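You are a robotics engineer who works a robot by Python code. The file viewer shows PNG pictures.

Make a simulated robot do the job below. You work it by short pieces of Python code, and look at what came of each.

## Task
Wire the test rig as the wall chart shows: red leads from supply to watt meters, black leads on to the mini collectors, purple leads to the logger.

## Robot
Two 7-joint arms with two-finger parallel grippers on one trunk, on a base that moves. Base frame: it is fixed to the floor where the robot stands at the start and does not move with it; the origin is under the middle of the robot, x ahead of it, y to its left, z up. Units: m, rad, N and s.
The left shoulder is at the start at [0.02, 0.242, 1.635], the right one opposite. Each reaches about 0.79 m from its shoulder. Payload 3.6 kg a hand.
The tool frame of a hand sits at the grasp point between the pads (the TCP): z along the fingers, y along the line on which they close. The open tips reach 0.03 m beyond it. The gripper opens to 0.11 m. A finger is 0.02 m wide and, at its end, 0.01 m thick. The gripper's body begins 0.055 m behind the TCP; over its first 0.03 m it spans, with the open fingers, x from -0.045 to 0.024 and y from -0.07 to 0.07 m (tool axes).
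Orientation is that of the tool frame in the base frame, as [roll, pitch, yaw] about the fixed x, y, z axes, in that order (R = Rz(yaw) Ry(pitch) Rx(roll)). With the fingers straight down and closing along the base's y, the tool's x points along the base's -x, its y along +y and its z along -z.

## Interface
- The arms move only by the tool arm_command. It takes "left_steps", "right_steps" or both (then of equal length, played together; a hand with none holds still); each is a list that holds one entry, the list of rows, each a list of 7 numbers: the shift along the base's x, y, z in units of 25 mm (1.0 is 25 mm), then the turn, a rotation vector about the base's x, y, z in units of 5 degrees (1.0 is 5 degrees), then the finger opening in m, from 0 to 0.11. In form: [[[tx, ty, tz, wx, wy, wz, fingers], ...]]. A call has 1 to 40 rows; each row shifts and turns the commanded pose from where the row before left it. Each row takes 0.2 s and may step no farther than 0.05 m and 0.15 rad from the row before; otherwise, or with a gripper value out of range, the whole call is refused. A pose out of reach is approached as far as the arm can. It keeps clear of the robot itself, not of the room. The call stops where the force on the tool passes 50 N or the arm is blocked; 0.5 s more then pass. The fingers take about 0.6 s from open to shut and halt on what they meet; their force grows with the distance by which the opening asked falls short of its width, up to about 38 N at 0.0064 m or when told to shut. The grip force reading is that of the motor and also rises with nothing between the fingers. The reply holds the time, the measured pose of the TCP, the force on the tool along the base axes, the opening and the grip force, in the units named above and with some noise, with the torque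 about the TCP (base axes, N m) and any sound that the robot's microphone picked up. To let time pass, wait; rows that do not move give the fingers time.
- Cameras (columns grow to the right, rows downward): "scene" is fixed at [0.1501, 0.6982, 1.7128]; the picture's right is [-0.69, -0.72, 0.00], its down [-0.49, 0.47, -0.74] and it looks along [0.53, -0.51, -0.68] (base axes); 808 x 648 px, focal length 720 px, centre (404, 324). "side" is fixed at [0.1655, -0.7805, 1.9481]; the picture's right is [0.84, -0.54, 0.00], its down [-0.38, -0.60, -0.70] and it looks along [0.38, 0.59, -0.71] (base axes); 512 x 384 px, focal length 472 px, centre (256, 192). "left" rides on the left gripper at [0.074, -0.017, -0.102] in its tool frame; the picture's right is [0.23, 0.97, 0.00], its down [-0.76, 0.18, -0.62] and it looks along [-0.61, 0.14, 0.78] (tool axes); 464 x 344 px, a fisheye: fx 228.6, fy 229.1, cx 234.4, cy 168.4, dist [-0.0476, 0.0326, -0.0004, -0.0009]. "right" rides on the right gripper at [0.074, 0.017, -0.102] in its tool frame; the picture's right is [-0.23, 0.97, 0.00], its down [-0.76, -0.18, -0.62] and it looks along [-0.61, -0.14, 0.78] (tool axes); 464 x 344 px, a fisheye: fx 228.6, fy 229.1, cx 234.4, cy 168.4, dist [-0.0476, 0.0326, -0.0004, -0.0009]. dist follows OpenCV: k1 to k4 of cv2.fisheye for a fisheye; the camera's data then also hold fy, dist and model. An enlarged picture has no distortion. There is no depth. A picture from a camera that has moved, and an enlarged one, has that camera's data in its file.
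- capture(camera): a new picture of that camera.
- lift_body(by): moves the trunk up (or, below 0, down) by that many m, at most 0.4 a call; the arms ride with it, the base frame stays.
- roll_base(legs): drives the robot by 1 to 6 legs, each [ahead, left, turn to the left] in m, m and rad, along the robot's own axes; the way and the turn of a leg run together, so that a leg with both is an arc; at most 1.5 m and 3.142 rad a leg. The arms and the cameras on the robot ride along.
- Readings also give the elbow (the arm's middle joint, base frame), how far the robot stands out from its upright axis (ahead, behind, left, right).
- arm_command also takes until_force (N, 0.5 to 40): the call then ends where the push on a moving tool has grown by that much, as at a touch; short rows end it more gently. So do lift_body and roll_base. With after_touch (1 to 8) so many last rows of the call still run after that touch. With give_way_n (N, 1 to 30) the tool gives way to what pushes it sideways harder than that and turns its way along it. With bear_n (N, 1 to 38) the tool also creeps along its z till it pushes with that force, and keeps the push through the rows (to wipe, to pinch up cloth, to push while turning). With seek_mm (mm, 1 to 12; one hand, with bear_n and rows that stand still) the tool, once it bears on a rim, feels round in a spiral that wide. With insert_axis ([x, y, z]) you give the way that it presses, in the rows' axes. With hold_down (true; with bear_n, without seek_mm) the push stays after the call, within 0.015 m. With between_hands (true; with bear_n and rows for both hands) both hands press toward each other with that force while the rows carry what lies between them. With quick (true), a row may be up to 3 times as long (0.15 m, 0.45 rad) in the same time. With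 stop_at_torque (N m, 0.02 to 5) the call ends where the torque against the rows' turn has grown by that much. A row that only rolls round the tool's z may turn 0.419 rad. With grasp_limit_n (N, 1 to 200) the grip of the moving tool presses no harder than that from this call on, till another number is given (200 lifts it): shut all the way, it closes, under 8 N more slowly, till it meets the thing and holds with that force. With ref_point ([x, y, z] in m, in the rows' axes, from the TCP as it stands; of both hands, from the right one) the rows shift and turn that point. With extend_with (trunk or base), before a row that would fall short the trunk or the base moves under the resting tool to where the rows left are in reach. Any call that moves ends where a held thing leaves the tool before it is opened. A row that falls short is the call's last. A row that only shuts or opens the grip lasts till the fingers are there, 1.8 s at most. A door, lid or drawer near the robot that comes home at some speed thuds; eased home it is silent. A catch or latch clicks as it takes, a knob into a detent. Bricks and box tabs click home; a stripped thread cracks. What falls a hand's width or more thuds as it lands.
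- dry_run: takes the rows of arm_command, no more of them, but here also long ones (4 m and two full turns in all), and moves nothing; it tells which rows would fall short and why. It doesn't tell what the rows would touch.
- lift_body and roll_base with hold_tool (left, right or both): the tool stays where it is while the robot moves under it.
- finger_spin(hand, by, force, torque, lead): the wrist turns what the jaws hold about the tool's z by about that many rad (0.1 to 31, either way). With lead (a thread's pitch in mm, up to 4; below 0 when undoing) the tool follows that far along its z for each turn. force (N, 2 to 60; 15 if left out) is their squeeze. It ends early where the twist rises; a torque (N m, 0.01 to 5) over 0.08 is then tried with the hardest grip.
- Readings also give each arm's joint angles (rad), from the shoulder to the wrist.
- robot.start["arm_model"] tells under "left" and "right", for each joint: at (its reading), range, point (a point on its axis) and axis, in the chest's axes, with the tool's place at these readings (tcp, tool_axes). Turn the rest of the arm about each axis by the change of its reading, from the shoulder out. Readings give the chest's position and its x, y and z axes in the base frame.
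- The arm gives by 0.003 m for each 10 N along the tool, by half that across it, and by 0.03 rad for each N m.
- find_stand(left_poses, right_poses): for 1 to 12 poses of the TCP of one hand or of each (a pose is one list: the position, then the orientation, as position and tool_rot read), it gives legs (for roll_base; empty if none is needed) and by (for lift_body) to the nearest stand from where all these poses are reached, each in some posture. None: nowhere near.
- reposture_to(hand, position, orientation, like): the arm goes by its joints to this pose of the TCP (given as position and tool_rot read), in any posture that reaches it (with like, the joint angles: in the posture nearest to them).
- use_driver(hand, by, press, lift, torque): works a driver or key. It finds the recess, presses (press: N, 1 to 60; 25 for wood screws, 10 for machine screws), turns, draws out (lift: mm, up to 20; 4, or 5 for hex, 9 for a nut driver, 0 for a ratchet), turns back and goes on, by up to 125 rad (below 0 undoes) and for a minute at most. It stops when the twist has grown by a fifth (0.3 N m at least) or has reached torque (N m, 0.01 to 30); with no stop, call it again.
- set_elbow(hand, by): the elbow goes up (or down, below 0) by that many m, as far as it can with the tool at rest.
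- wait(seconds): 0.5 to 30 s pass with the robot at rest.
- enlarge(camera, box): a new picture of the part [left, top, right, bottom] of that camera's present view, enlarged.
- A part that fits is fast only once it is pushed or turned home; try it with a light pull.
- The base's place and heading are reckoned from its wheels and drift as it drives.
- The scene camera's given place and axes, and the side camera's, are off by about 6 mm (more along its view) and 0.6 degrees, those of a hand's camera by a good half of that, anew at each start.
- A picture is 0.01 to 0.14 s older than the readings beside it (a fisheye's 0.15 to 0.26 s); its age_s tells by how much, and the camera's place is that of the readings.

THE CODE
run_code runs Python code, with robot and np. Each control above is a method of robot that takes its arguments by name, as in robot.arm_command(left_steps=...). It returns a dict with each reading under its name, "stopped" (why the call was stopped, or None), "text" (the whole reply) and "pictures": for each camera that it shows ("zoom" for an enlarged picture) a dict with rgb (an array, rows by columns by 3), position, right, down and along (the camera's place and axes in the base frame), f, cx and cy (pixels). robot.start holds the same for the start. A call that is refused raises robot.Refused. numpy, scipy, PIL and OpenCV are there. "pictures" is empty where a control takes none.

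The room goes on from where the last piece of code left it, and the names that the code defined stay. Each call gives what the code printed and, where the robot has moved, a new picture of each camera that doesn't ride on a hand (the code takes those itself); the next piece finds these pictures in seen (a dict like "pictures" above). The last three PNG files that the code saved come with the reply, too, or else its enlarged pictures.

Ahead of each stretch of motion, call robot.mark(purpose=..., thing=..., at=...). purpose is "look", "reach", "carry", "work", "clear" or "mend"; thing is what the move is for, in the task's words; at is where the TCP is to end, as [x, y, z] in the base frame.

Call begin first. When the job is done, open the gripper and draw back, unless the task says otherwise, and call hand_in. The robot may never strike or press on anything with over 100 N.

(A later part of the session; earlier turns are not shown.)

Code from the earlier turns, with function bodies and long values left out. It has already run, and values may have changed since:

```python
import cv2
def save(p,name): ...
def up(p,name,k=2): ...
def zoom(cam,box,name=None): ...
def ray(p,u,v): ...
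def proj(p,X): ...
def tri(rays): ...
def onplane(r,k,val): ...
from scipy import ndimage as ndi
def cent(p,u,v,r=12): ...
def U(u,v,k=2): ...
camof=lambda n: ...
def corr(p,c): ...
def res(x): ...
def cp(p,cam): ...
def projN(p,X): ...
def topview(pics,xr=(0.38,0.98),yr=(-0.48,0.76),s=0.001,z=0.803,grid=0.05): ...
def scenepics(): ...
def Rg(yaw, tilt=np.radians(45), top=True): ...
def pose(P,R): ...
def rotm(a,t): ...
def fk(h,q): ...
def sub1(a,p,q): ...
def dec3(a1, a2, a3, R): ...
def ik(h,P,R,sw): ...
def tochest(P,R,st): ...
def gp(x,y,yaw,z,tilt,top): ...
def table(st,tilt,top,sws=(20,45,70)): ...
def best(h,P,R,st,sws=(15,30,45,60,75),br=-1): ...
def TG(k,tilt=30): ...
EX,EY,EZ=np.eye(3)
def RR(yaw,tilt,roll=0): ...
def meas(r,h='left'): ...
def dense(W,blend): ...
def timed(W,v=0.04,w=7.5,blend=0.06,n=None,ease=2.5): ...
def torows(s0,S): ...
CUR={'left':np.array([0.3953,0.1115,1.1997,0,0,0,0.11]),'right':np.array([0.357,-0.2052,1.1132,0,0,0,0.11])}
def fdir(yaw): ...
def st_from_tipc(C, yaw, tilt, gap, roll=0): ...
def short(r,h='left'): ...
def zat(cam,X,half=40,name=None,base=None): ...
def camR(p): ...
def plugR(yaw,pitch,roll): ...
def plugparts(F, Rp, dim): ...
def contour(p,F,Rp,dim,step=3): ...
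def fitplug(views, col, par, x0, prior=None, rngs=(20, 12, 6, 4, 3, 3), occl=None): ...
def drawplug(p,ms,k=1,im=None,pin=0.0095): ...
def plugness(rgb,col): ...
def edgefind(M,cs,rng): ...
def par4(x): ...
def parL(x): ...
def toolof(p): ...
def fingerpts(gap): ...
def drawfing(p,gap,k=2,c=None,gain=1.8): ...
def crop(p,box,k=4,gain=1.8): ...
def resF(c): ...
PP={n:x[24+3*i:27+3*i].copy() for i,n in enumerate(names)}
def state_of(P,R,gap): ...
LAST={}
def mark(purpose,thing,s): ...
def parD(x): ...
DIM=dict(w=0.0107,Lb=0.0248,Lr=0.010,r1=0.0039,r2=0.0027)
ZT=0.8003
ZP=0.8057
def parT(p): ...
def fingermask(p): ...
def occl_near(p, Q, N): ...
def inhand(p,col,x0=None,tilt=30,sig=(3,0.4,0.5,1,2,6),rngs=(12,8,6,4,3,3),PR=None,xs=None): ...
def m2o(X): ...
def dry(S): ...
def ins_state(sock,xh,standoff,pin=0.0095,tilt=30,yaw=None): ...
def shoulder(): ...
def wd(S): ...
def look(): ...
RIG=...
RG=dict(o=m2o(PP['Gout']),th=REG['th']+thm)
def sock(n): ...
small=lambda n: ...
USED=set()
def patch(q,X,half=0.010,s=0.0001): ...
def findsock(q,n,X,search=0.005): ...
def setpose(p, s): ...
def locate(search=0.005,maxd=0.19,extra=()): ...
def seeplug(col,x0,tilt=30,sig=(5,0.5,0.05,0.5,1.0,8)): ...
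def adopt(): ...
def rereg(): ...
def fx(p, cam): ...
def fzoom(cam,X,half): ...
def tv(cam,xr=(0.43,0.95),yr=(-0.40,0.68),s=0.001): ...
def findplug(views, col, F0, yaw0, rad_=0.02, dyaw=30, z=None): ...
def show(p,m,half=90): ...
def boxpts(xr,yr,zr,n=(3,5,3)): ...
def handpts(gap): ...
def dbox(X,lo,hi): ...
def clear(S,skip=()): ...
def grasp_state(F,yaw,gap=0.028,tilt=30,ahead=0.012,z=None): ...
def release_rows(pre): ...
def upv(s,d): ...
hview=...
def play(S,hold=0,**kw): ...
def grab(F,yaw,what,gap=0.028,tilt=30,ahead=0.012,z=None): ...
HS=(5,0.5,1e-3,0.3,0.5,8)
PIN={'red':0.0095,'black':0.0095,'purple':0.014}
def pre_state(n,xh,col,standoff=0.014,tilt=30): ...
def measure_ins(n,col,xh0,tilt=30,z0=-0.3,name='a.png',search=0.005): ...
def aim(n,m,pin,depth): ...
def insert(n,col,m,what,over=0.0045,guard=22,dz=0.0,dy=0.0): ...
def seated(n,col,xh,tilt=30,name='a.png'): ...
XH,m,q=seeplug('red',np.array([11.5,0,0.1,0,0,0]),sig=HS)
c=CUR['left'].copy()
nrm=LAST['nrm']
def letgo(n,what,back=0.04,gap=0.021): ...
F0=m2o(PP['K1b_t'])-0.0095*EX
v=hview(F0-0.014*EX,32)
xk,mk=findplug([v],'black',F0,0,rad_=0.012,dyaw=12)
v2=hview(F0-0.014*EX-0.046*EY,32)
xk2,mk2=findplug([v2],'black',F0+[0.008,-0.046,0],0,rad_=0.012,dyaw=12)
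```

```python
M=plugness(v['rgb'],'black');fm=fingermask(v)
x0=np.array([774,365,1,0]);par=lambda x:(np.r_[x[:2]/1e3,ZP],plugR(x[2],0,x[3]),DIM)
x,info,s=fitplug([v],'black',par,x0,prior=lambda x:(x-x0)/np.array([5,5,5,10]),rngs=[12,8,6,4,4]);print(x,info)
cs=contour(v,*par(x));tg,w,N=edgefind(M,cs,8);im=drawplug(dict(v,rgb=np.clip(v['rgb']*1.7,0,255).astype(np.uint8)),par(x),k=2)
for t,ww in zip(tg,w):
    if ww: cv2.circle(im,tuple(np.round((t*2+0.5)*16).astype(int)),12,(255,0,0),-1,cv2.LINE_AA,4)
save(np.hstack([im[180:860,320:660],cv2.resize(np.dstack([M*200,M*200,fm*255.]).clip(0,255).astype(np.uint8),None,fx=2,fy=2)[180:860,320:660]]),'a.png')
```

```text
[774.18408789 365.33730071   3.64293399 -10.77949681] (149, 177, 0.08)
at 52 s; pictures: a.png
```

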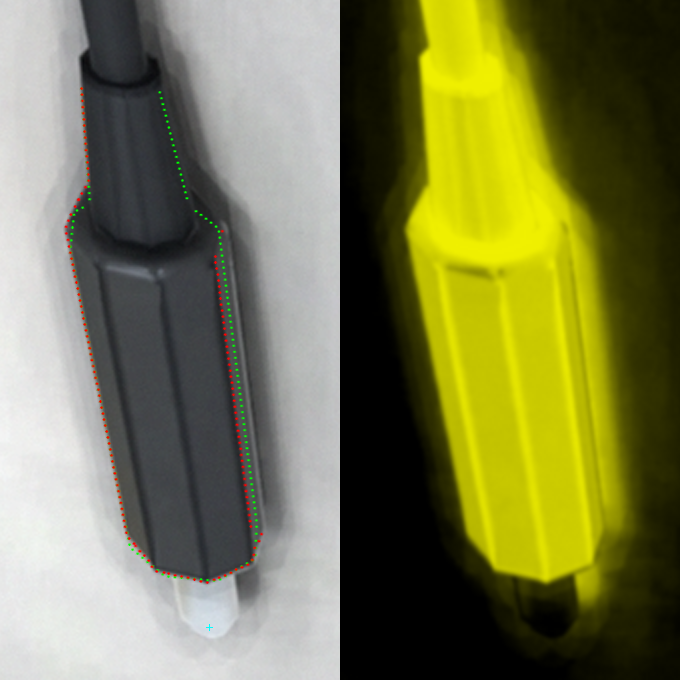

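```python
_pl=plugness
def plugness(rgb,col):
    if col!='black': return _pl(rgb,col)
    f=rgb.astype(float);Y=f.mean(2);Yt=max(np.percentile(Y,75),90)
    m=np.clip((0.80*Yt-Y)/(0.42*Yt),0,1.05)*np.clip(1-(np.abs(f[...,0]-f[...,1])-14)/20,0,1)
    return ndi.gaussian_filter(m,0.8)
def findplug(views,col,F0,yaw0,rad_=0.02,dyaw=30,z=None,pitch=0):
    z=ZP if z is None else z;best=None
    g=np.arange(-rad_-0.06,rad_+0.06,0.001);X=np.stack(list(np.meshgrid(F0[0]+g,F0[1]+g,indexing='ij'))+[np.full((len(g),len(g)),z)],-1)
    p=views[0];uv=projN(p,X).astype(np.float32);M=cv2.remap(np.clip(plugness(p['rgb'],col),0,0.6 if col!='black' else 1).astype(np.float32),uv[...,0],uv[...,1],cv2.INTER_LINEAR)
    a,b=np.mgrid[-45:46,-45:46];c0=len(g)//2;k=int(rad_/0.001)
    for yw in np.arange(yaw0-dyaw,yaw0+dyaw+1,3):
        # the model's outline as this camera lays it on the table plane
        W,_=plugparts(np.r_[F0[:2],z],plugR(yw,pitch,0),DIM);ins=np.zeros((91,91),np.uint8)
        for V in W:
            d=V-p['position'];Q=(p['position']+d*((z-p['position'][2])/d[:,2:3]))[:,:2]-F0[:2]
            cv2.fillConvexPoly(ins,np.round((cv2.convexHull((Q[:,::-1]*1e3+45).astype(np.float32)))*16).astype(np.int32),1,cv2.LINE_8,4)
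        f=fdir(yw);l=a*f[0]+b*f[1];ins=ins>0;out=ndi.binary_dilation(ins,iterations=5)&~ins&(l>-38)
        K=(ins/ins.sum()-out/out.sum()).astype(np.float32);sc=cv2.filter2D(M,-1,K)[c0-k:c0+k+1,c0-k:c0+k+1];i,j=np.unravel_index(np.argmax(sc),sc.shape)
        if best is None or sc[i,j]>best[0]: best=(sc[i,j],X[c0-k+i,c0-k+j],yw)
    x0=np.array([best[1][0]*1e3,best[1][1]*1e3,best[2],0]);par=lambda x:(np.r_[x[:2]/1e3,z],plugR(x[2],pitch,x[3]),DIM)
    k=p['f']/np.linalg.norm(best[1]-p['position'])/1000
    x,info,s=fitplug(views,col,par,x0,prior=lambda x:(x-x0)/np.array([5,5,5,3]),rngs=[max(2,k*t) for t in (2,1.5,1,0.7,0.5)],occl=occl_near)
    print('plug',x.round(1),info,'coarse %.2f'%best[0],x0[:3].round(1));return x,par(x)
xk,mk=findplug([v],'black',F0,0,rad_=0.012,dyaw=12);xk2,mk2=findplug([v2],'black',F0+[0.008,-0.046,0],0,rad_=0.012,dyaw=12)
save(np.hstack([drawplug(v,mk),drawplug(v2,mk2)]),'a.png')
G=grasp_state(mk[0],xk[2],0.026);c=CUR['left'].copy();Gc=G.copy();Gc[6]=0
S=list(timed([c,G+[0,0.006,0.055,0,0,0,0],G+[0,0,0.02,0,0,0,0],G],v=0.022,blend=0.03))
clear(S)
if abs(xk[0]-774.2)<1.5:
    mark('reach','black lead plug lying under the 24 V socket',G);r=play(S+[G,Gc])
    XH,m,q=seeplug('black',np.array([12,0,0,0,0,0]),sig=(5,0.1,1e-3,0.1,0.1,3));save(drawplug(q,m),'b.png')
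```

```text
plug [774.1 365.6   4.    1. ] (138, 176, 0.25) coarse 0.81 [772.7 366.2   3. ]
plug [ 7.827e+02  3.192e+02 -9.000e-01  3.000e-01] (82, 148, 0.08) coarse 0.79 [782.7 320.2   0. ]
clear {'table': (0.0005, 'finger', 7), 'rig': (0.0234, 'finger', 0), 'wall': (0.1834, 'finger', 0), 'plug': (0.0247, 'finger', 1)} wrist dist 0.382..0.424
t=55.0 rows=10 stop=None F=[-0.6, 0.2, 0.8] gap=0.0097 grip=37.8 q=[ 1.57  2.17 -2.42  1.88  0.45 -0.4   1.5 ] off [ 1.   0.6 -1.1  0.   0.  -0. ] chest z 1.2338
in hand [ 1.166e+01  1.000e-02  0.000e+00 -6.400e-01  1.960e+00 -4.000e-01] (100, 181, 0.39)
at 55 s; pictures: scene, side, a.png, b.png
```

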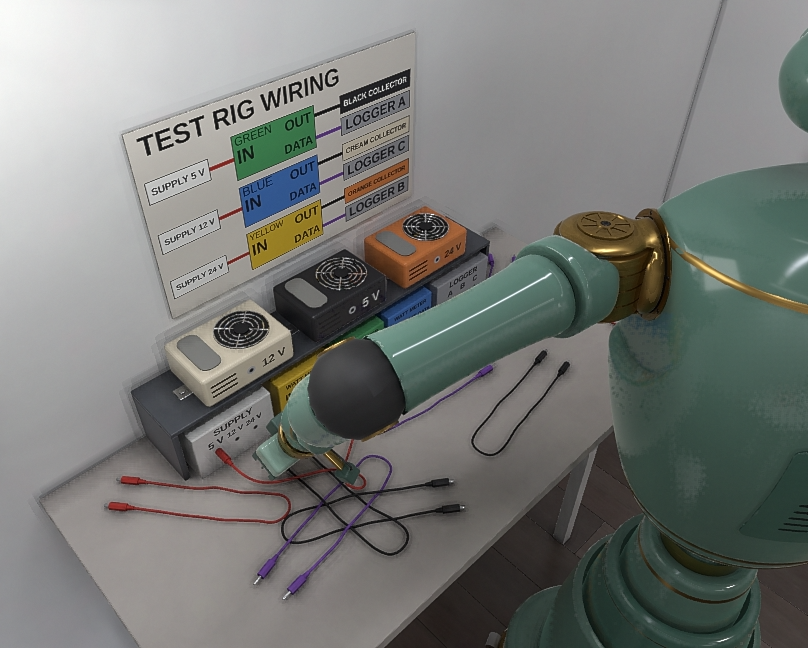

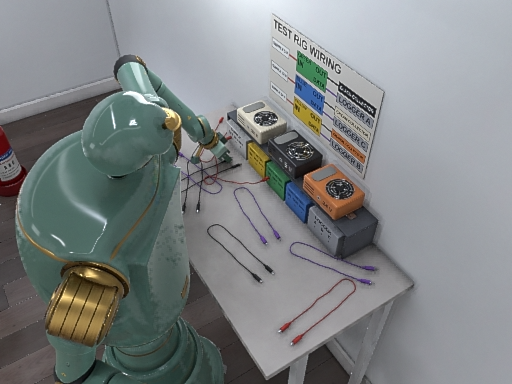

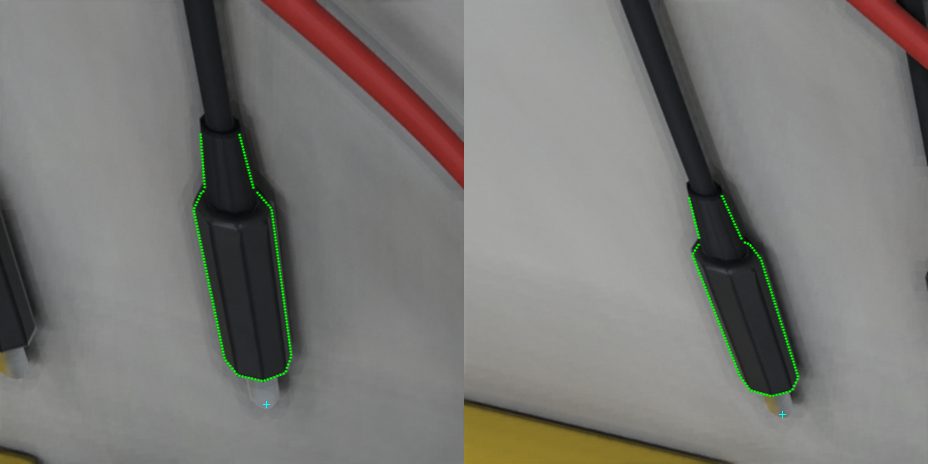

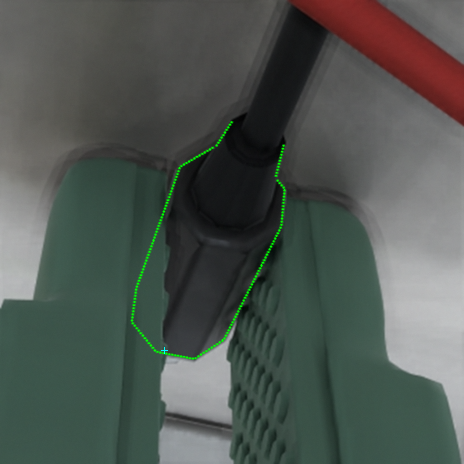

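```python
c=CUR['left'].copy();D_=grasp_state(np.array([0.779,0.246]),-22,0,ahead=0.0117);D_[2]+=0.0007
S=list(timed([c,c+[-0.002,-0.005,0.028,0,0,0,0],D_+[-0.002,0.005,0.028,0,0,0,0],D_],v=0.022,blend=0.025));Do=D_.copy();Do[6]=0.024
clear(S);mark('carry','black lead plug, out from under the 24 V socket',D_)
if dry(S):
    r=play(S+[D_]);mark('clear','black lead plug',Do+[0,0,0.04,0,0,0,0]);r=play([Do]+list(timed([Do,Do+[-0.005,0,0.045,0,0,0,0]],v=0.022,ease=1.5)))
P,R=toolof(LAST['p']);q=cp(LAST['p'],'left')
for uv in [(187,375),(748,455)]:
    o,d=ray(q,*U(*uv));o=R.T@(o-P);d=R.T@d;print('palm corner',(o+d*(-0.055-o[2])/d[2]).round(3))
save(tv('scene',yr=(0.0,0.68)),'a.png');up(LAST['p'],'b.png')
```

```text
clear {'table': (0.0012, 'finger', 8), 'rig': (0.0341, 'finger', 8), 'wall': (0.1937, 'back', 8), 'plug': (0.0468, 'finger', 0)} wrist dist 0.359..0.399
dry: 9 every row is in reach
t=57.1 rows=10 stop=None F=[-0.2, 0.1, 0.2] gap=0.0097 grip=37.6 q=[ 1.54  2.01 -2.42  2.01  0.31 -0.37  1.37] off [ 1.3 -1.3 -1.4  0.   0.2 -0. ] chest z 1.2338
t=58.5 rows=5 stop=None F=[0.2, -0.4, 0.0] gap=0.0241 grip=0.1 q=[ 1.28  2.08 -2.14  2.13  0.44 -0.37  1.3 ] off [-0.7 -0.8 -2.1 -0.   0.2 -0.1] chest z 1.2338
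palm corner [ 0.022 -0.055 -0.055]
palm corner [ 0.023  0.055 -0.055]
at 58 s; pictures: scene, side, a.png, b.png
```

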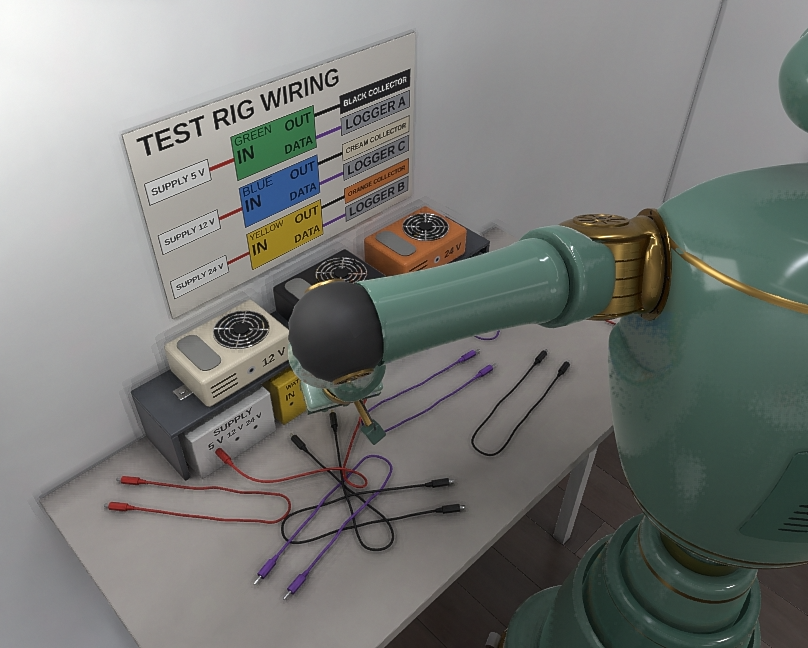

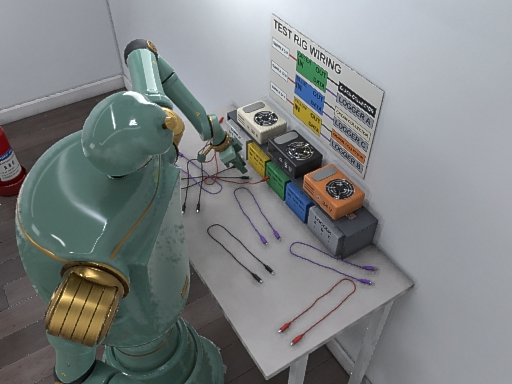

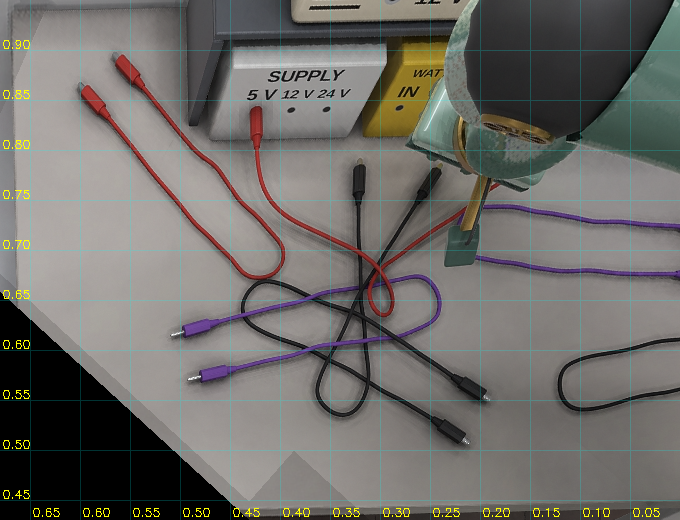

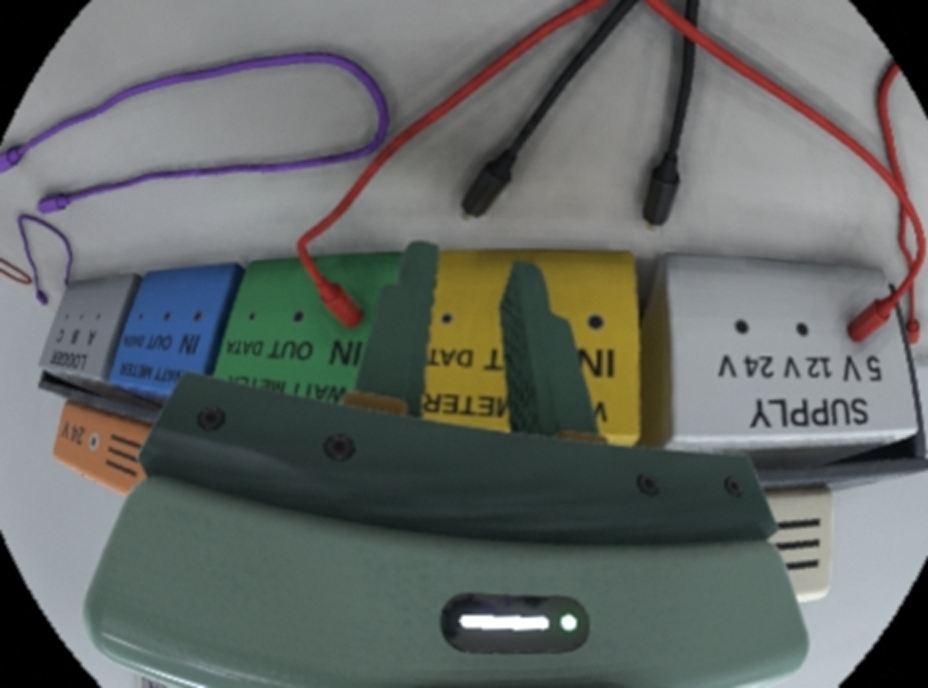

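```python
def handpts(gap):
    g=max(gap,0.01)/2;out={}
    out['finger']=np.concatenate([boxpts((-.01,.01),(s*g,s*(g+.01)),(0.01,0.03),(5,3,5)) for s in (1,-1)]+[boxpts((-.011,.011),(s*g,s*(g+.016)),(-0.065,0.01),(4,3,12)) for s in (1,-1)])
    out['palm']=boxpts((-.024,.024),(-.056,.056),(-.11,-.055),(5,15,7));out['back']=boxpts((-.05,-.024),(-.03,.03),(-.12,-.06),(3,7,5))
    out['cam']=boxpts((.06,.10),(-.04,.005),(-.135,-.09),(4,4,4));out['wrist']=boxpts((-.04,.04),(-.04,.04),(-.24,-.11),(3,3,4));return out
zs=fzoom('scene',[0.87,0.565,0.805],67)
xa,ma=findplug([zs],'red',np.array([0.889,0.56,ZP]),38,rad_=0.012,dyaw=12);xb,mb=findplug([zs],'red',np.array([0.858,0.594,ZP]),38,rad_=0.012,dyaw=12)
save(drawplug(zs,[ma,mb]),'a.png')
G=grasp_state(mb[0],xb[2],0.026);PG=G+[0,0,0.045,0,0,0,0];c=CUR['left'].copy()
S=timed([c,[0.73,0.30,0.905,-8,30,0,0.026],[0.745,0.50,0.905,25,30,0,0.026],PG+[-0.02,0.0,0.02,0,0,0,0],PG],blend=0.07)
clear(S);clear([G]);mark('reach','red lead plug',G)
if dry(np.r_[S,[G]]):
    r=play(S);v=hview(mb[0]-0.014*mb[1][:,0]);xb2,mb2=findplug([v],'red',mb[0],xb[2],rad_=0.012,dyaw=9);save(drawplug(v,mb2),'a.png');up(LAST['p'],'b.png')
```

```text
plug [888.5 561.4  41.5  -1.8] (101, 102, 0.1) coarse 0.47 [888. 561.  41.]
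plug [858.1 595.9  41.5  -4. ] (107, 108, 0.15) coarse 0.47 [858. 596.  41.]
clear {'table': (0.0455, 'finger', 12), 'rig': (0.0077, 'palm', 12), 'wall': (0.0985, 'finger', 12), 'plug': (0.0368, 'finger', 6)} wrist dist 0.331..0.553
clear {'table': (0.0005, 'finger', 0), 'rig': (0.0, 'palm', 0), 'wall': (0.0985, 'finger', 0), 'plug': (0.0282, 'cam', 0)} wrist dist 0.570..0.570
dry: 14 every row is in reach
t=61.5 rows=13 stop=None F=[0.5, 0.0, -1.2] gap=0.0252 grip=0.1 q=[-0.14  1.71 -1.41  1.02  0.7   0.26  2.23] off [-0.9 -0.2  1.6 -0.1  0.1  0. ] chest z 1.2338
plug [858.6 592.3  41.6   3.6] (157, 157, 0.17) coarse 0.47 [858.1 591.9  41.5]
at 62 s; pictures: scene, side, a.png, b.png
```

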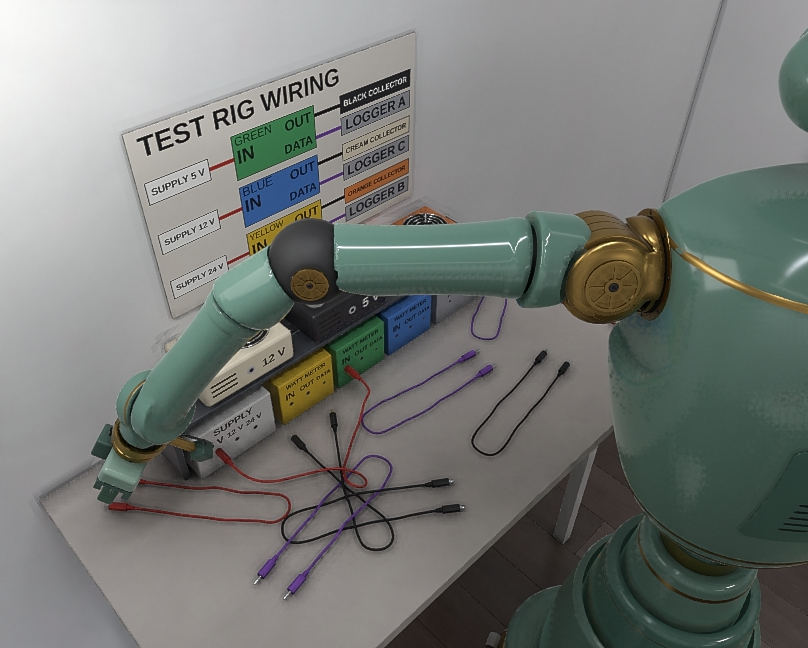

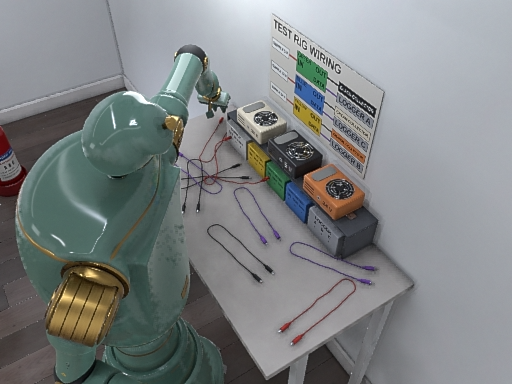

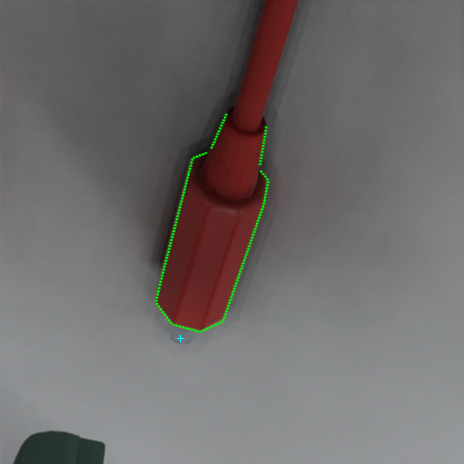

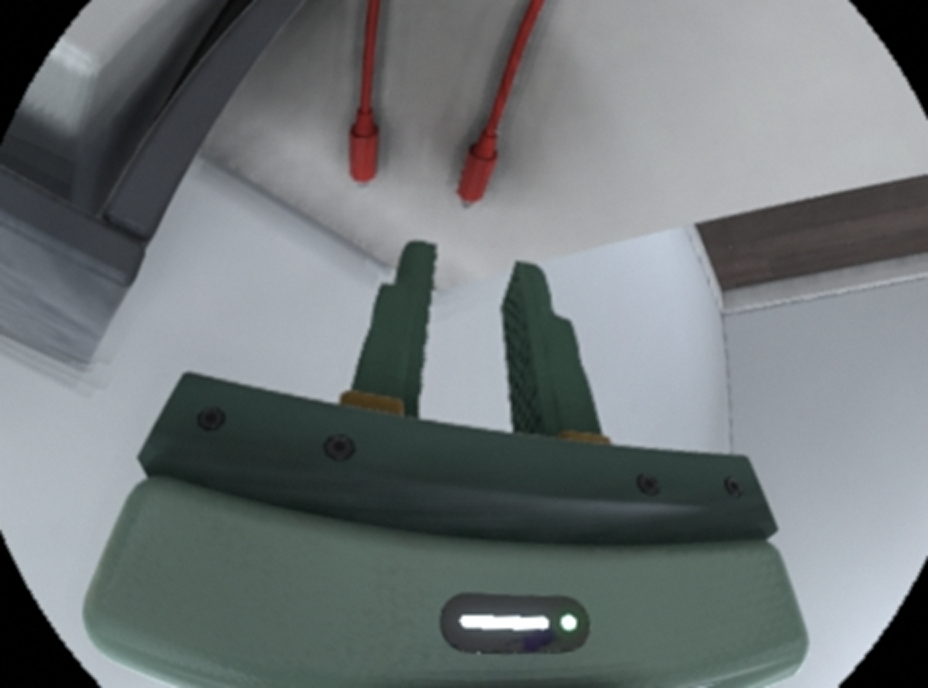

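```python
base=setpose(LAST['p'],CUR['left']);vh=cp(setpose(zoom('left',[35,95,105,165]),CUR['left']),'left')
sc0=fx(robot.start['pictures']['scene'],'scene')
zs=fzoom('scene',[0.825,0.49,0.86],67)
save(crop(vh,(0,0,464,464),1.5,1.8),'a.png');save(crop(zs,(200,80,600,560),1.5,1.3),'b.png')
print(onplane(ray(sc0,186.5,480.5),2,ZT).round(4))
```

```text
[0.8264 0.4894 0.8003]
at 62 s; pictures: a.png, b.png
```

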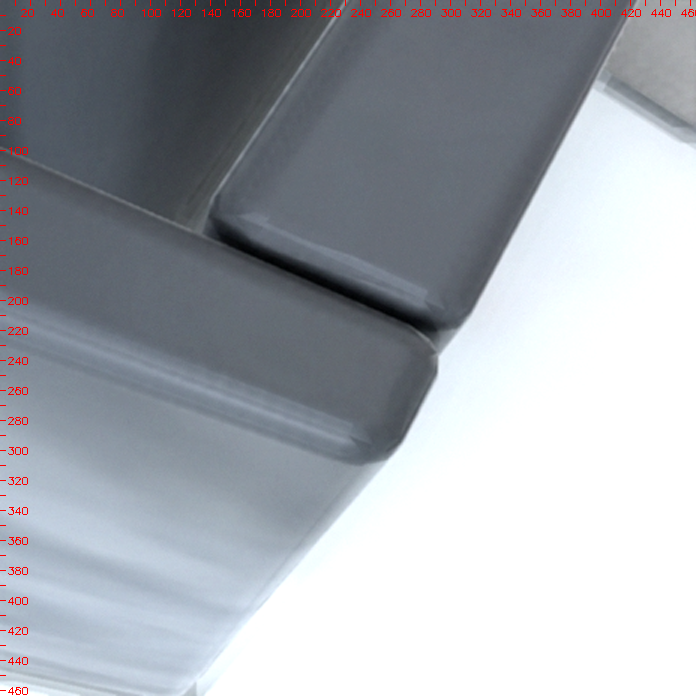

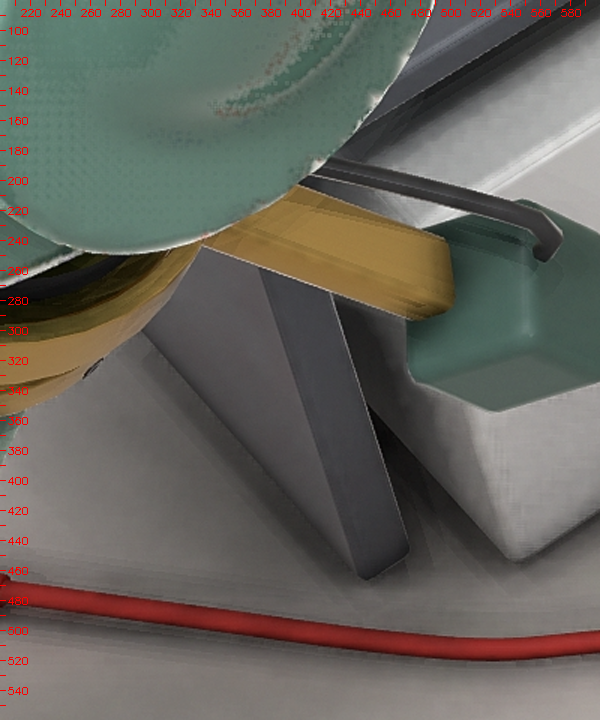

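```python
Xc,e=tri([ray(vh,273,308),ray(sc0,173.8,436.8)]);print(Xc.round(4),e,(rotm(EZ,-RG['th'])@(Xc-RG['o'])).round(4))
def clear(S,skip=(),quiet=False):
    res_={}
    for i,s in enumerate(S):
        R=RR(*s[3:6])
        for k,V in handpts(s[6]).items():
            X=s[:3]+V@R.T;L=(X-RG['o'])@rotm(EZ,RG['th'])
            ds={'table':X[:,2].min()-ZT,'rig':min(dbox(L,(0,-.328,-.05),(.15,.328,.056)).min(),dbox(L,(.011,-.346,-.05),(.15,.346,.075)).min(),dbox(L,(.0187,-.275,.07),(.12,.275,.125)).min()),'wall':(0.16-L[:,0]).min()}
            for n in USED:
                if n not in skip: ds['plug']=min(ds.get('plug',1),dbox(L-RIG[n],(-.036,-.0055,-.0055),(0,.0055,.0055)).min())
            for o,d in ds.items():
                if d<res_.get(o,(1,))[0]: res_[o]=(round(float(d),4),k,i)
    w=wd(S)
    if not quiet: print('clear',res_,'wrist dist %.3f..%.3f'%(w.min(),w.max()))
    return min(res_['rig'][0],res_.get('plug',(1,))[0]),w.min()
for tilt,dyaw in [(30,0),(25,0),(30,-8),(25,-8)]:
    print(tilt,dyaw);clear([grasp_state(mb2[0],xb2[2]+dyaw,0.026,tilt)])
```

```text
[0.8213 0.4897 0.9091] [np.float64(0.0005984123939216047), np.float64(0.0005984123939218686)] [0.0102 0.3437 0.0702]
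30 0
clear {'table': (0.0005, 'finger', 0), 'rig': (0.0, 'palm', 0), 'wall': (0.098, 'finger', 0), 'plug': (0.0253, 'cam', 0)} wrist dist 0.568..0.568
25 0
clear {'table': (0.0005, 'finger', 0), 'rig': (0.0, 'palm', 0), 'wall': (0.0941, 'palm', 0), 'plug': (0.0348, 'cam', 0)} wrist dist 0.580..0.580
30 -8
clear {'table': (0.0005, 'finger', 0), 'rig': (0.0075, 'palm', 0), 'wall': (0.1009, 'finger', 0), 'plug': (0.0448, 'cam', 0)} wrist dist 0.572..0.572
25 -8
clear {'table': (0.0005, 'finger', 0), 'rig': (0.0074, 'palm', 0), 'wall': (0.0983, 'back', 0), 'plug': (0.0498, 'cam', 0)} wrist dist 0.584..0.584
at 62 s; pictures: none, as the robot has not moved
```

```python
def skew(F,yaw,dyaw,left=0):
    y2=yaw+dyaw;return F-0.018*fdir(yaw)+0.018*fdir(y2)+left*fdir(y2+90),y2
F2,y2=skew(mb2[0],xb2[2],-10,0.004)
G=grasp_state(F2,y2,0.028);cl,_=clear(timed([CUR['left'],G+[0,0,0.018,0,0,0,0],G],v=0.018,blend=0.015))
if cl>0.008:
    r=grab(F2,y2,'red lead plug');XH,m,q=seeplug('red',np.array([12,0,0,0,0,0]),sig=HS);save(drawplug(q,m),'a.png')
```

```text
clear {'table': (0.0005, 'finger', 4), 'rig': (0.0074, 'palm', 1), 'wall': (0.0991, 'finger', 0), 'plug': (0.0509, 'cam', 4)} wrist dist 0.554..0.574
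at 62 s; pictures: none, as the robot has not moved
```

```python
S=list(timed([CUR['left'],G+[0,0,0.038,0,0,0,0],G],v=0.018,blend=0.008,ease=2));cl,_=clear(S);Gc=G.copy();Gc[6]=0
if cl>0.008:
    mark('reach','red lead plug',G);r=play(S+[G,Gc]);XH,m,q=seeplug('red',np.array([12,0,0,0,0,0]),sig=HS);save(drawplug(q,m),'a.png')
```

```text
clear {'table': (0.0005, 'finger', 5), 'rig': (0.0105, 'palm', 1), 'wall': (0.0991, 'finger', 0), 'plug': (0.0509, 'cam', 5)} wrist dist 0.554..0.574
t=63.6 rows=8 stop=None F=[0.5, -0.1, -0.8] gap=0.0098 grip=38.2 q=[-0.01  1.54 -1.54  0.83  0.8   0.37  1.92] off [-0.5  0.4  0.1  0.1  0.1  0.1] chest z 1.2338
in hand [16.65  0.3   0.    0.43  2.19  3.15] (86, 170, 0.3)
at 64 s; pictures: scene, side, a.png
```

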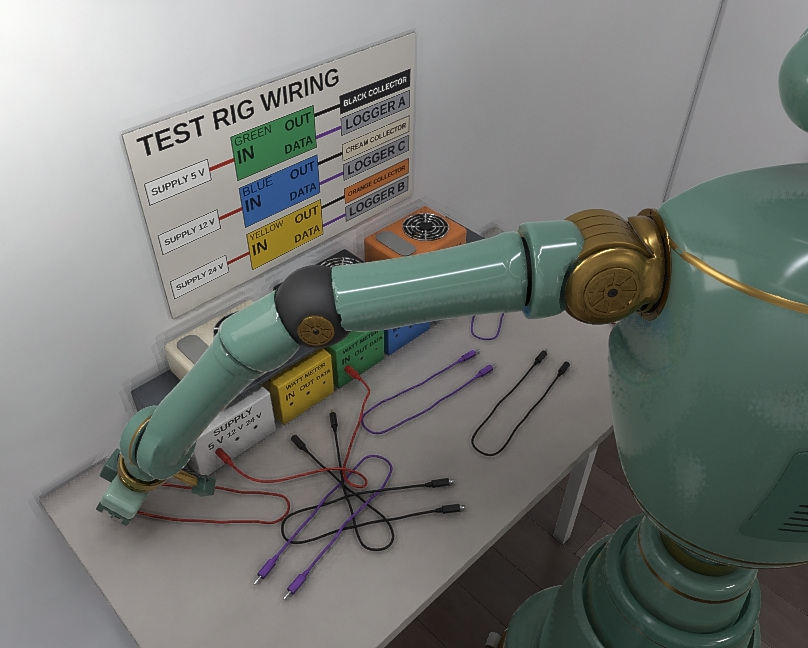

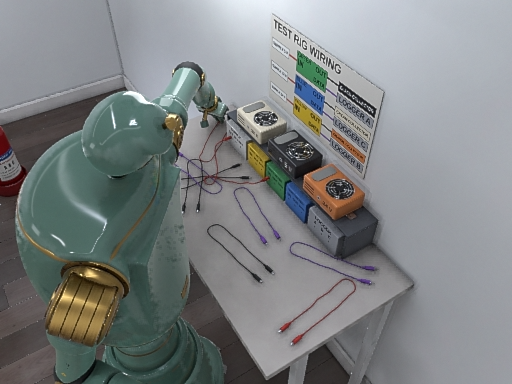

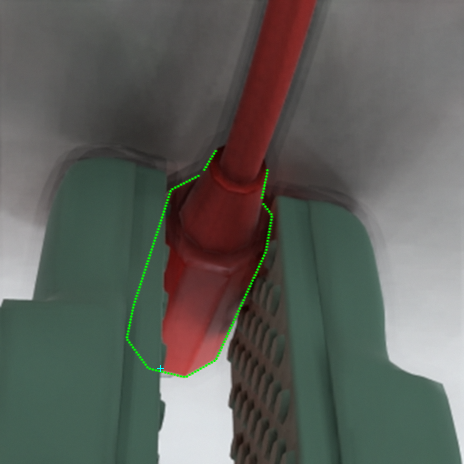

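```python
T=pre_state('Yin',XH,'red');c=CUR['left'].copy()
S=timed([c,c+[-0.008,0.012,0.075,-6,0,0,0],[0.70,0.50,0.95,8,26,0,0],[0.63,0.33,0.915,0,28,0,0],[0.66,0.292,0.885,1,30,0,0],T+[-0.03,0,0.004,0,0,0,0],T],blend=0.06,v=0.035)
cl,w=clear(S);mark('carry','red lead plug to yellow watt meter IN',T)
if cl>0.008 and w>0.25 and dry(S):
    r=play(S);XH,m=measure_ins('Yin','red',XH,z0=0.0);up(LAST['p'],'b.png')
```

```text
clear {'table': (0.0071, 'finger', 0), 'rig': (0.0131, 'palm', 0), 'wall': (0.1068, 'finger', 0), 'plug': (0.0556, 'cam', 0)} wrist dist 0.284..0.572
dry: 19 every row is in reach
t=68.1 rows=19 stop=None F=[-1.0, -0.3, -0.3] gap=0.0098 grip=38.3 q=[ 0.28  1.92 -1.51  2.09  2.64  0.61 -0.72] off [-0.5  0.3  0.6  0.1 -0.1 -0.2] chest z 1.2342
rig shift mm/deg [0.95 0.07 1.1  0.15 0.06 0.32] from ['S12', 'S24', 'Yout', 'Ydata', 'Gout', 'Gdata', 'Cblack'] res(0.1mm) max 0.7
in hand [16.46  0.19  0.    0.19  1.97  3.36] (88, 170, 0.23)
in hand [13.91 -0.21  1.17  0.37  0.44  3.37] (86, 167, 0.2)
socket - tip mm [15.33 -0.32  0.59]
at 68 s; pictures: scene, side, a.png, b.png
```

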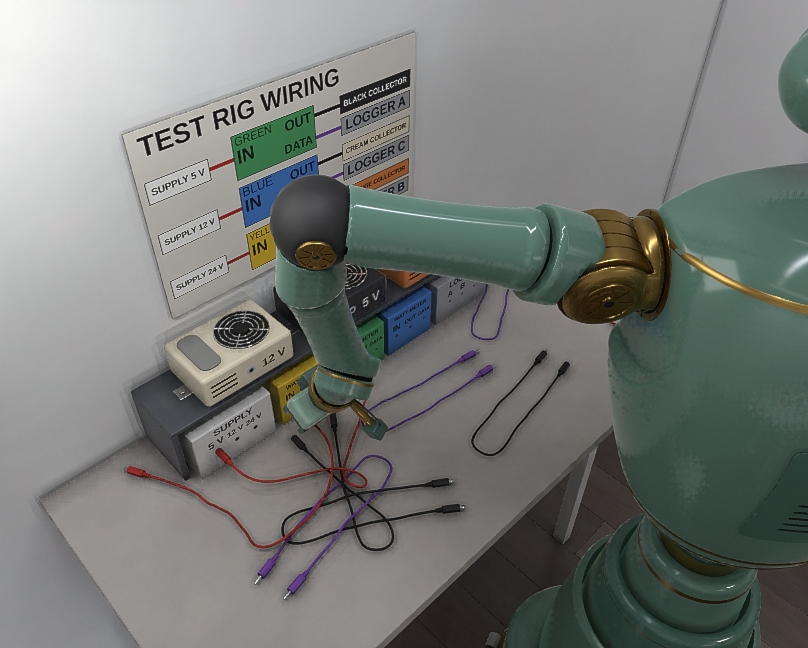

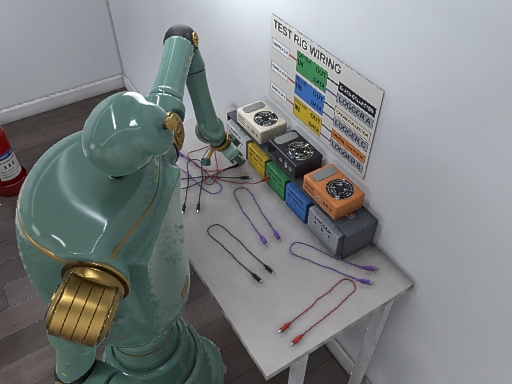

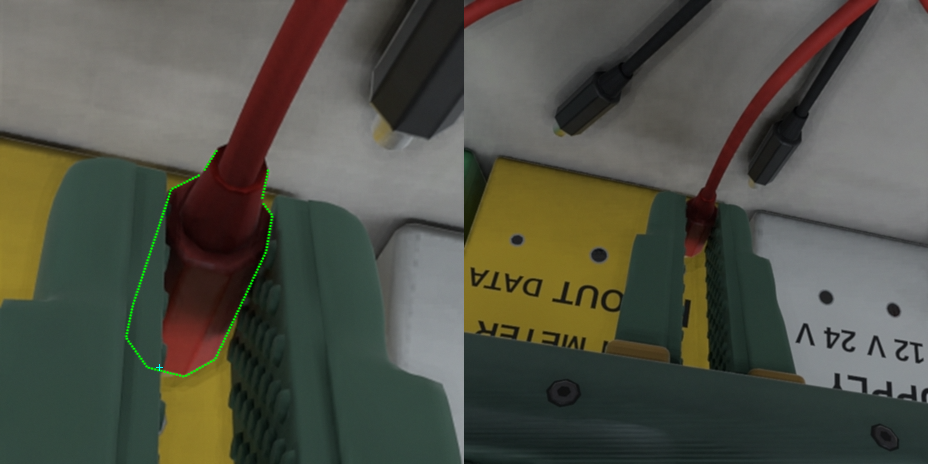

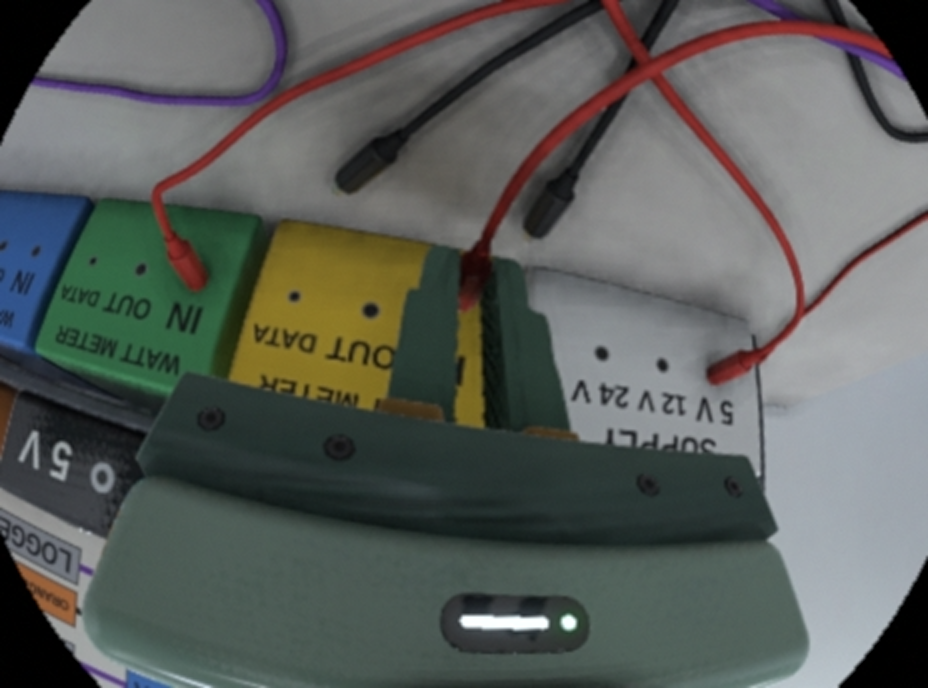

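```python
def insert(n,col,m,what,over=0.018,guard=16,dz=0.0,dy=0.0):
    pin=PIN[col];A,nrm=aim(n,m,pin,-0.004);A[2]+=dz;A[1]+=dy;Hs=A+np.r_[nrm*(0.004+pin),0,0,0,0];mark('carry',what,Hs)
    tot=0.004+pin+over;ds=np.linspace(0,tot,int(np.ceil(tot/0.0022))+1)[1:]
    S=list(timed([CUR['left'],A],v=0.0045,ease=1))+[A+np.r_[nrm*d+EZ*0.0006*np.clip((d-0.008)/(tot-0.008),0,1),0,0,0,0] for d in ds]
    d=robot.dry_run(left_steps=[torows(CUR['left'],S)])['text']
    if 'every row' not in d: print(d);return None
    r=play(S,until_force=guard);LAST['Hs']=Hs;LAST['nrm']=nrm
    print('short of home mm',(1e3*(Hs-LAST['meas'])[:3]).round(1));return r
XH,m,q=seeplug('red',np.array([16,0,0.2,0,0,0]),sig=HS)
r=insert('Yin','red',m,'red lead plug into yellow watt meter IN');d=seated('Yin','red',XH,name=None)
if 'snap' in r['text'] and abs(d[0])<1.8:
    r=letgo('Yin','red lead plug in yellow IN')
    zs=fzoom('scene',[0.85,0.55,0.805],67);xa,ma=findplug([zs],'red',np.array([0.875,0.55,ZP]),45,rad_=0.03,dyaw=30);save(drawplug(zs,ma),'a.png')
    clear([grasp_state(ma[0],xa[2],0.026)])
```

```text
in hand [16.04  0.12  0.2   0.22  1.72  2.75] (86, 171, 0.18)
t=71.8 rows=19 stop=stopped in row 16 (left hand): the force on the tool changed by as much as was asked; the commanded pose now lies on the row's line, as far along as the tool got F=[-3.9, -2.0, 0.9] gap=0.0098 grip=37.9 q=[ 0.09  1.92 -1.31  2.02  2.66  0.54 -0.64] off [-17.6  -1.    0.4  -0.4  -0.4  -0.1] chest z 1.2344
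  >> heard: snap
   resynced
short of home mm [-0.4  0.5 -1. ]
rig shift mm/deg [ 0.9  -0.85  1.37  0.08  0.06 -0.08] from ['S12', 'S24', 'Yout', 'Ydata', 'Gout', 'Gdata', 'Cblack'] res(0.1mm) max 0.9
in hand [16.07  0.09  0.2   0.08  1.82  3.37] (90, 170, 0.34)
socket - plug front mm [-0.26 -0.1  -0.19]
t=73.5 rows=6 stop=None F=[-0.2, -0.7, 0.5] gap=0.0208 grip=0.0 q=[ 0.13  2.05 -1.38  2.16  2.59  0.58 -0.58] off [-0.1  1.9 -0.8  0.5  0.4  0.2] chest z 1.2344
plug [899.2 544.9  28.   -3.5] (96, 96, 0.23) coarse 0.48 [900. 545.  27.]
clear {'table': (0.0005, 'finger', 0), 'rig': (0.0, 'finger', 0), 'wall': (0.0634, 'finger', 0), 'plug': (0.0153, 'cam', 0)} wrist dist 0.566..0.566
at 74 s; pictures: scene, side, a.png
```

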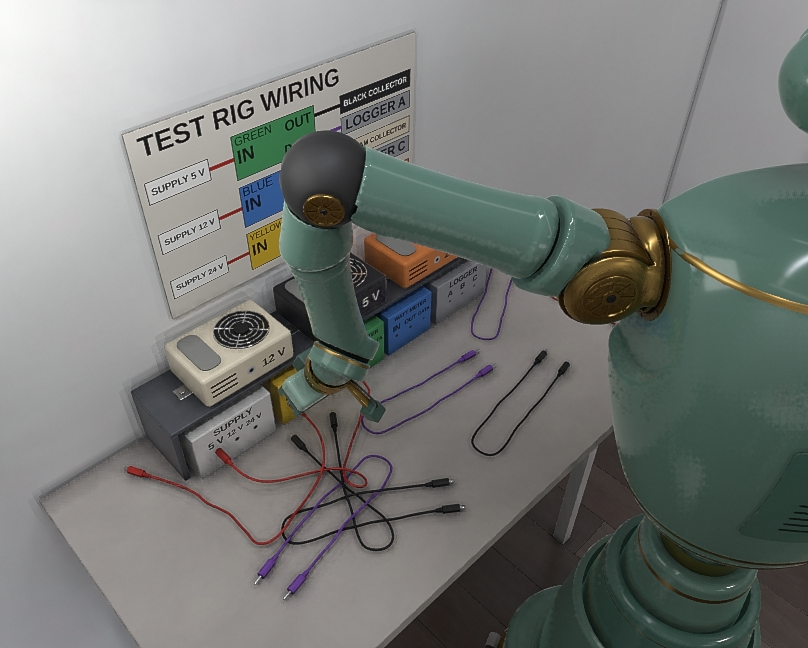

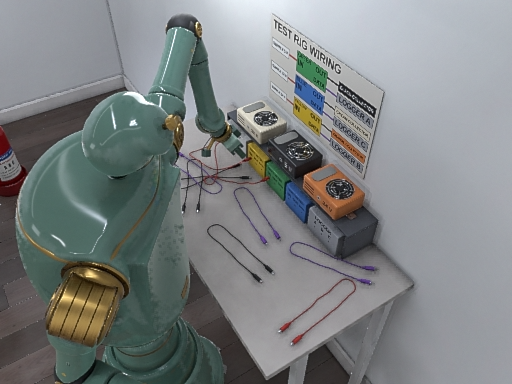

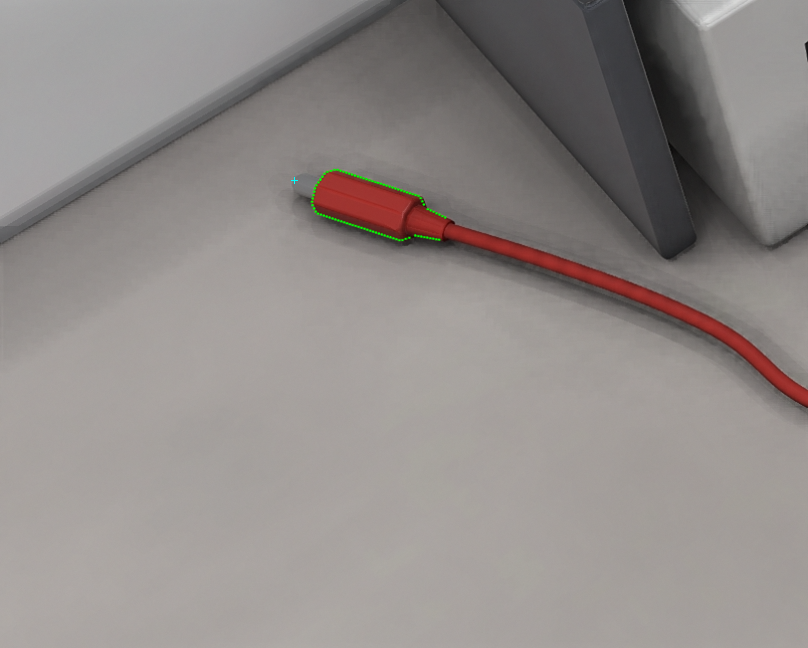

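```python
def cablept(v,col,x=None,y=None,rng=(0,0),z=0.8025):
    ts=np.arange(rng[0],rng[1],0.0003);X=np.c_[np.full(len(ts),x) if x is not None else ts,ts if x is not None else np.full(len(ts),y),np.full(len(ts),z)]
    uv=projN(v,X);m=ndi.map_coordinates(plugness(v['rgb'],col),[uv[:,1],uv[:,0]],order=1);w=np.clip(m-0.5*m.max(),0,None);return (X*w[:,None]).sum(0)/w.sum()
zs=fzoom('scene',[0.80,0.50,0.805],67)
pts=[cablept(zs,'red',x=xx_,rng=(0.462,0.54)) for xx_ in (0.82,0.80,0.79,0.78,0.77,0.76)];print(np.round(pts,4))
Cp=pts[3]-[0,0.003,0];dd=pts[2]-pts[4];cy=np.degrees(np.arctan2(dd[1],dd[0]));print(cy)
G=st_from_tipc(np.r_[Cp[:2]+0.007*fdir(cy)[:2],ZT+0.0055],cy,30,0.022);PG=G+[0,0,0.04,0,0,0,0];c=CUR['left'].copy()
S=timed([c,[0.735,0.40,0.908,cy/2,30,0,0.022],PG+[-0.006,0,0.025,0,0,0,0],PG],blend=0.04)
cl,w=clear(np.r_[S,[G]]);mark('reach','cable of the red lead beside the rig',G)
if cl>0.008 and dry(np.r_[S,[G]]):
    r=play(S);v=hview(Cp,45);im=v['rgb'].copy()
    for X in pts: cv2.circle(im,tuple(proj(v,X).round().astype(int)),2,(0,255,0),-1)
    save(im,'a.png');pts2=[cablept(v,'red',x=xx_,rng=(0.465,0.52)) for xx_ in (0.79,0.78,0.77)];print(np.round(pts2,4))
```

```text
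[[0.82   0.5012 0.8025]
 [0.8    0.4932 0.8025]
 [0.79   0.4907 0.8025]
 [0.78   0.4895 0.8025]
 [0.77   0.4879 0.8025]
 [0.76   0.4844 0.8025]]
7.810280927931468
clear {'table': (0.0005, 'finger', 8), 'rig': (0.0132, 'finger', 8), 'wall': (0.1732, 'finger', 8), 'plug': (0.0191, 'finger', 8)} wrist dist 0.339..0.494
dry: 9 every row is in reach
t=75.6 rows=8 stop=None F=[0.2, -0.3, -1.2] gap=0.0208 grip=0.1 q=[ 0.79  1.96 -2.1   1.52  1.33  0.3   0.72] off [ 0.3  1.6  1.  -0.   0.3  0. ] chest z 1.2312
[[0.79   0.4896 0.8025]
 [0.78   0.4881 0.8025]
 [0.77   0.4861 0.8025]]
at 76 s; pictures: scene, side, a.png
```

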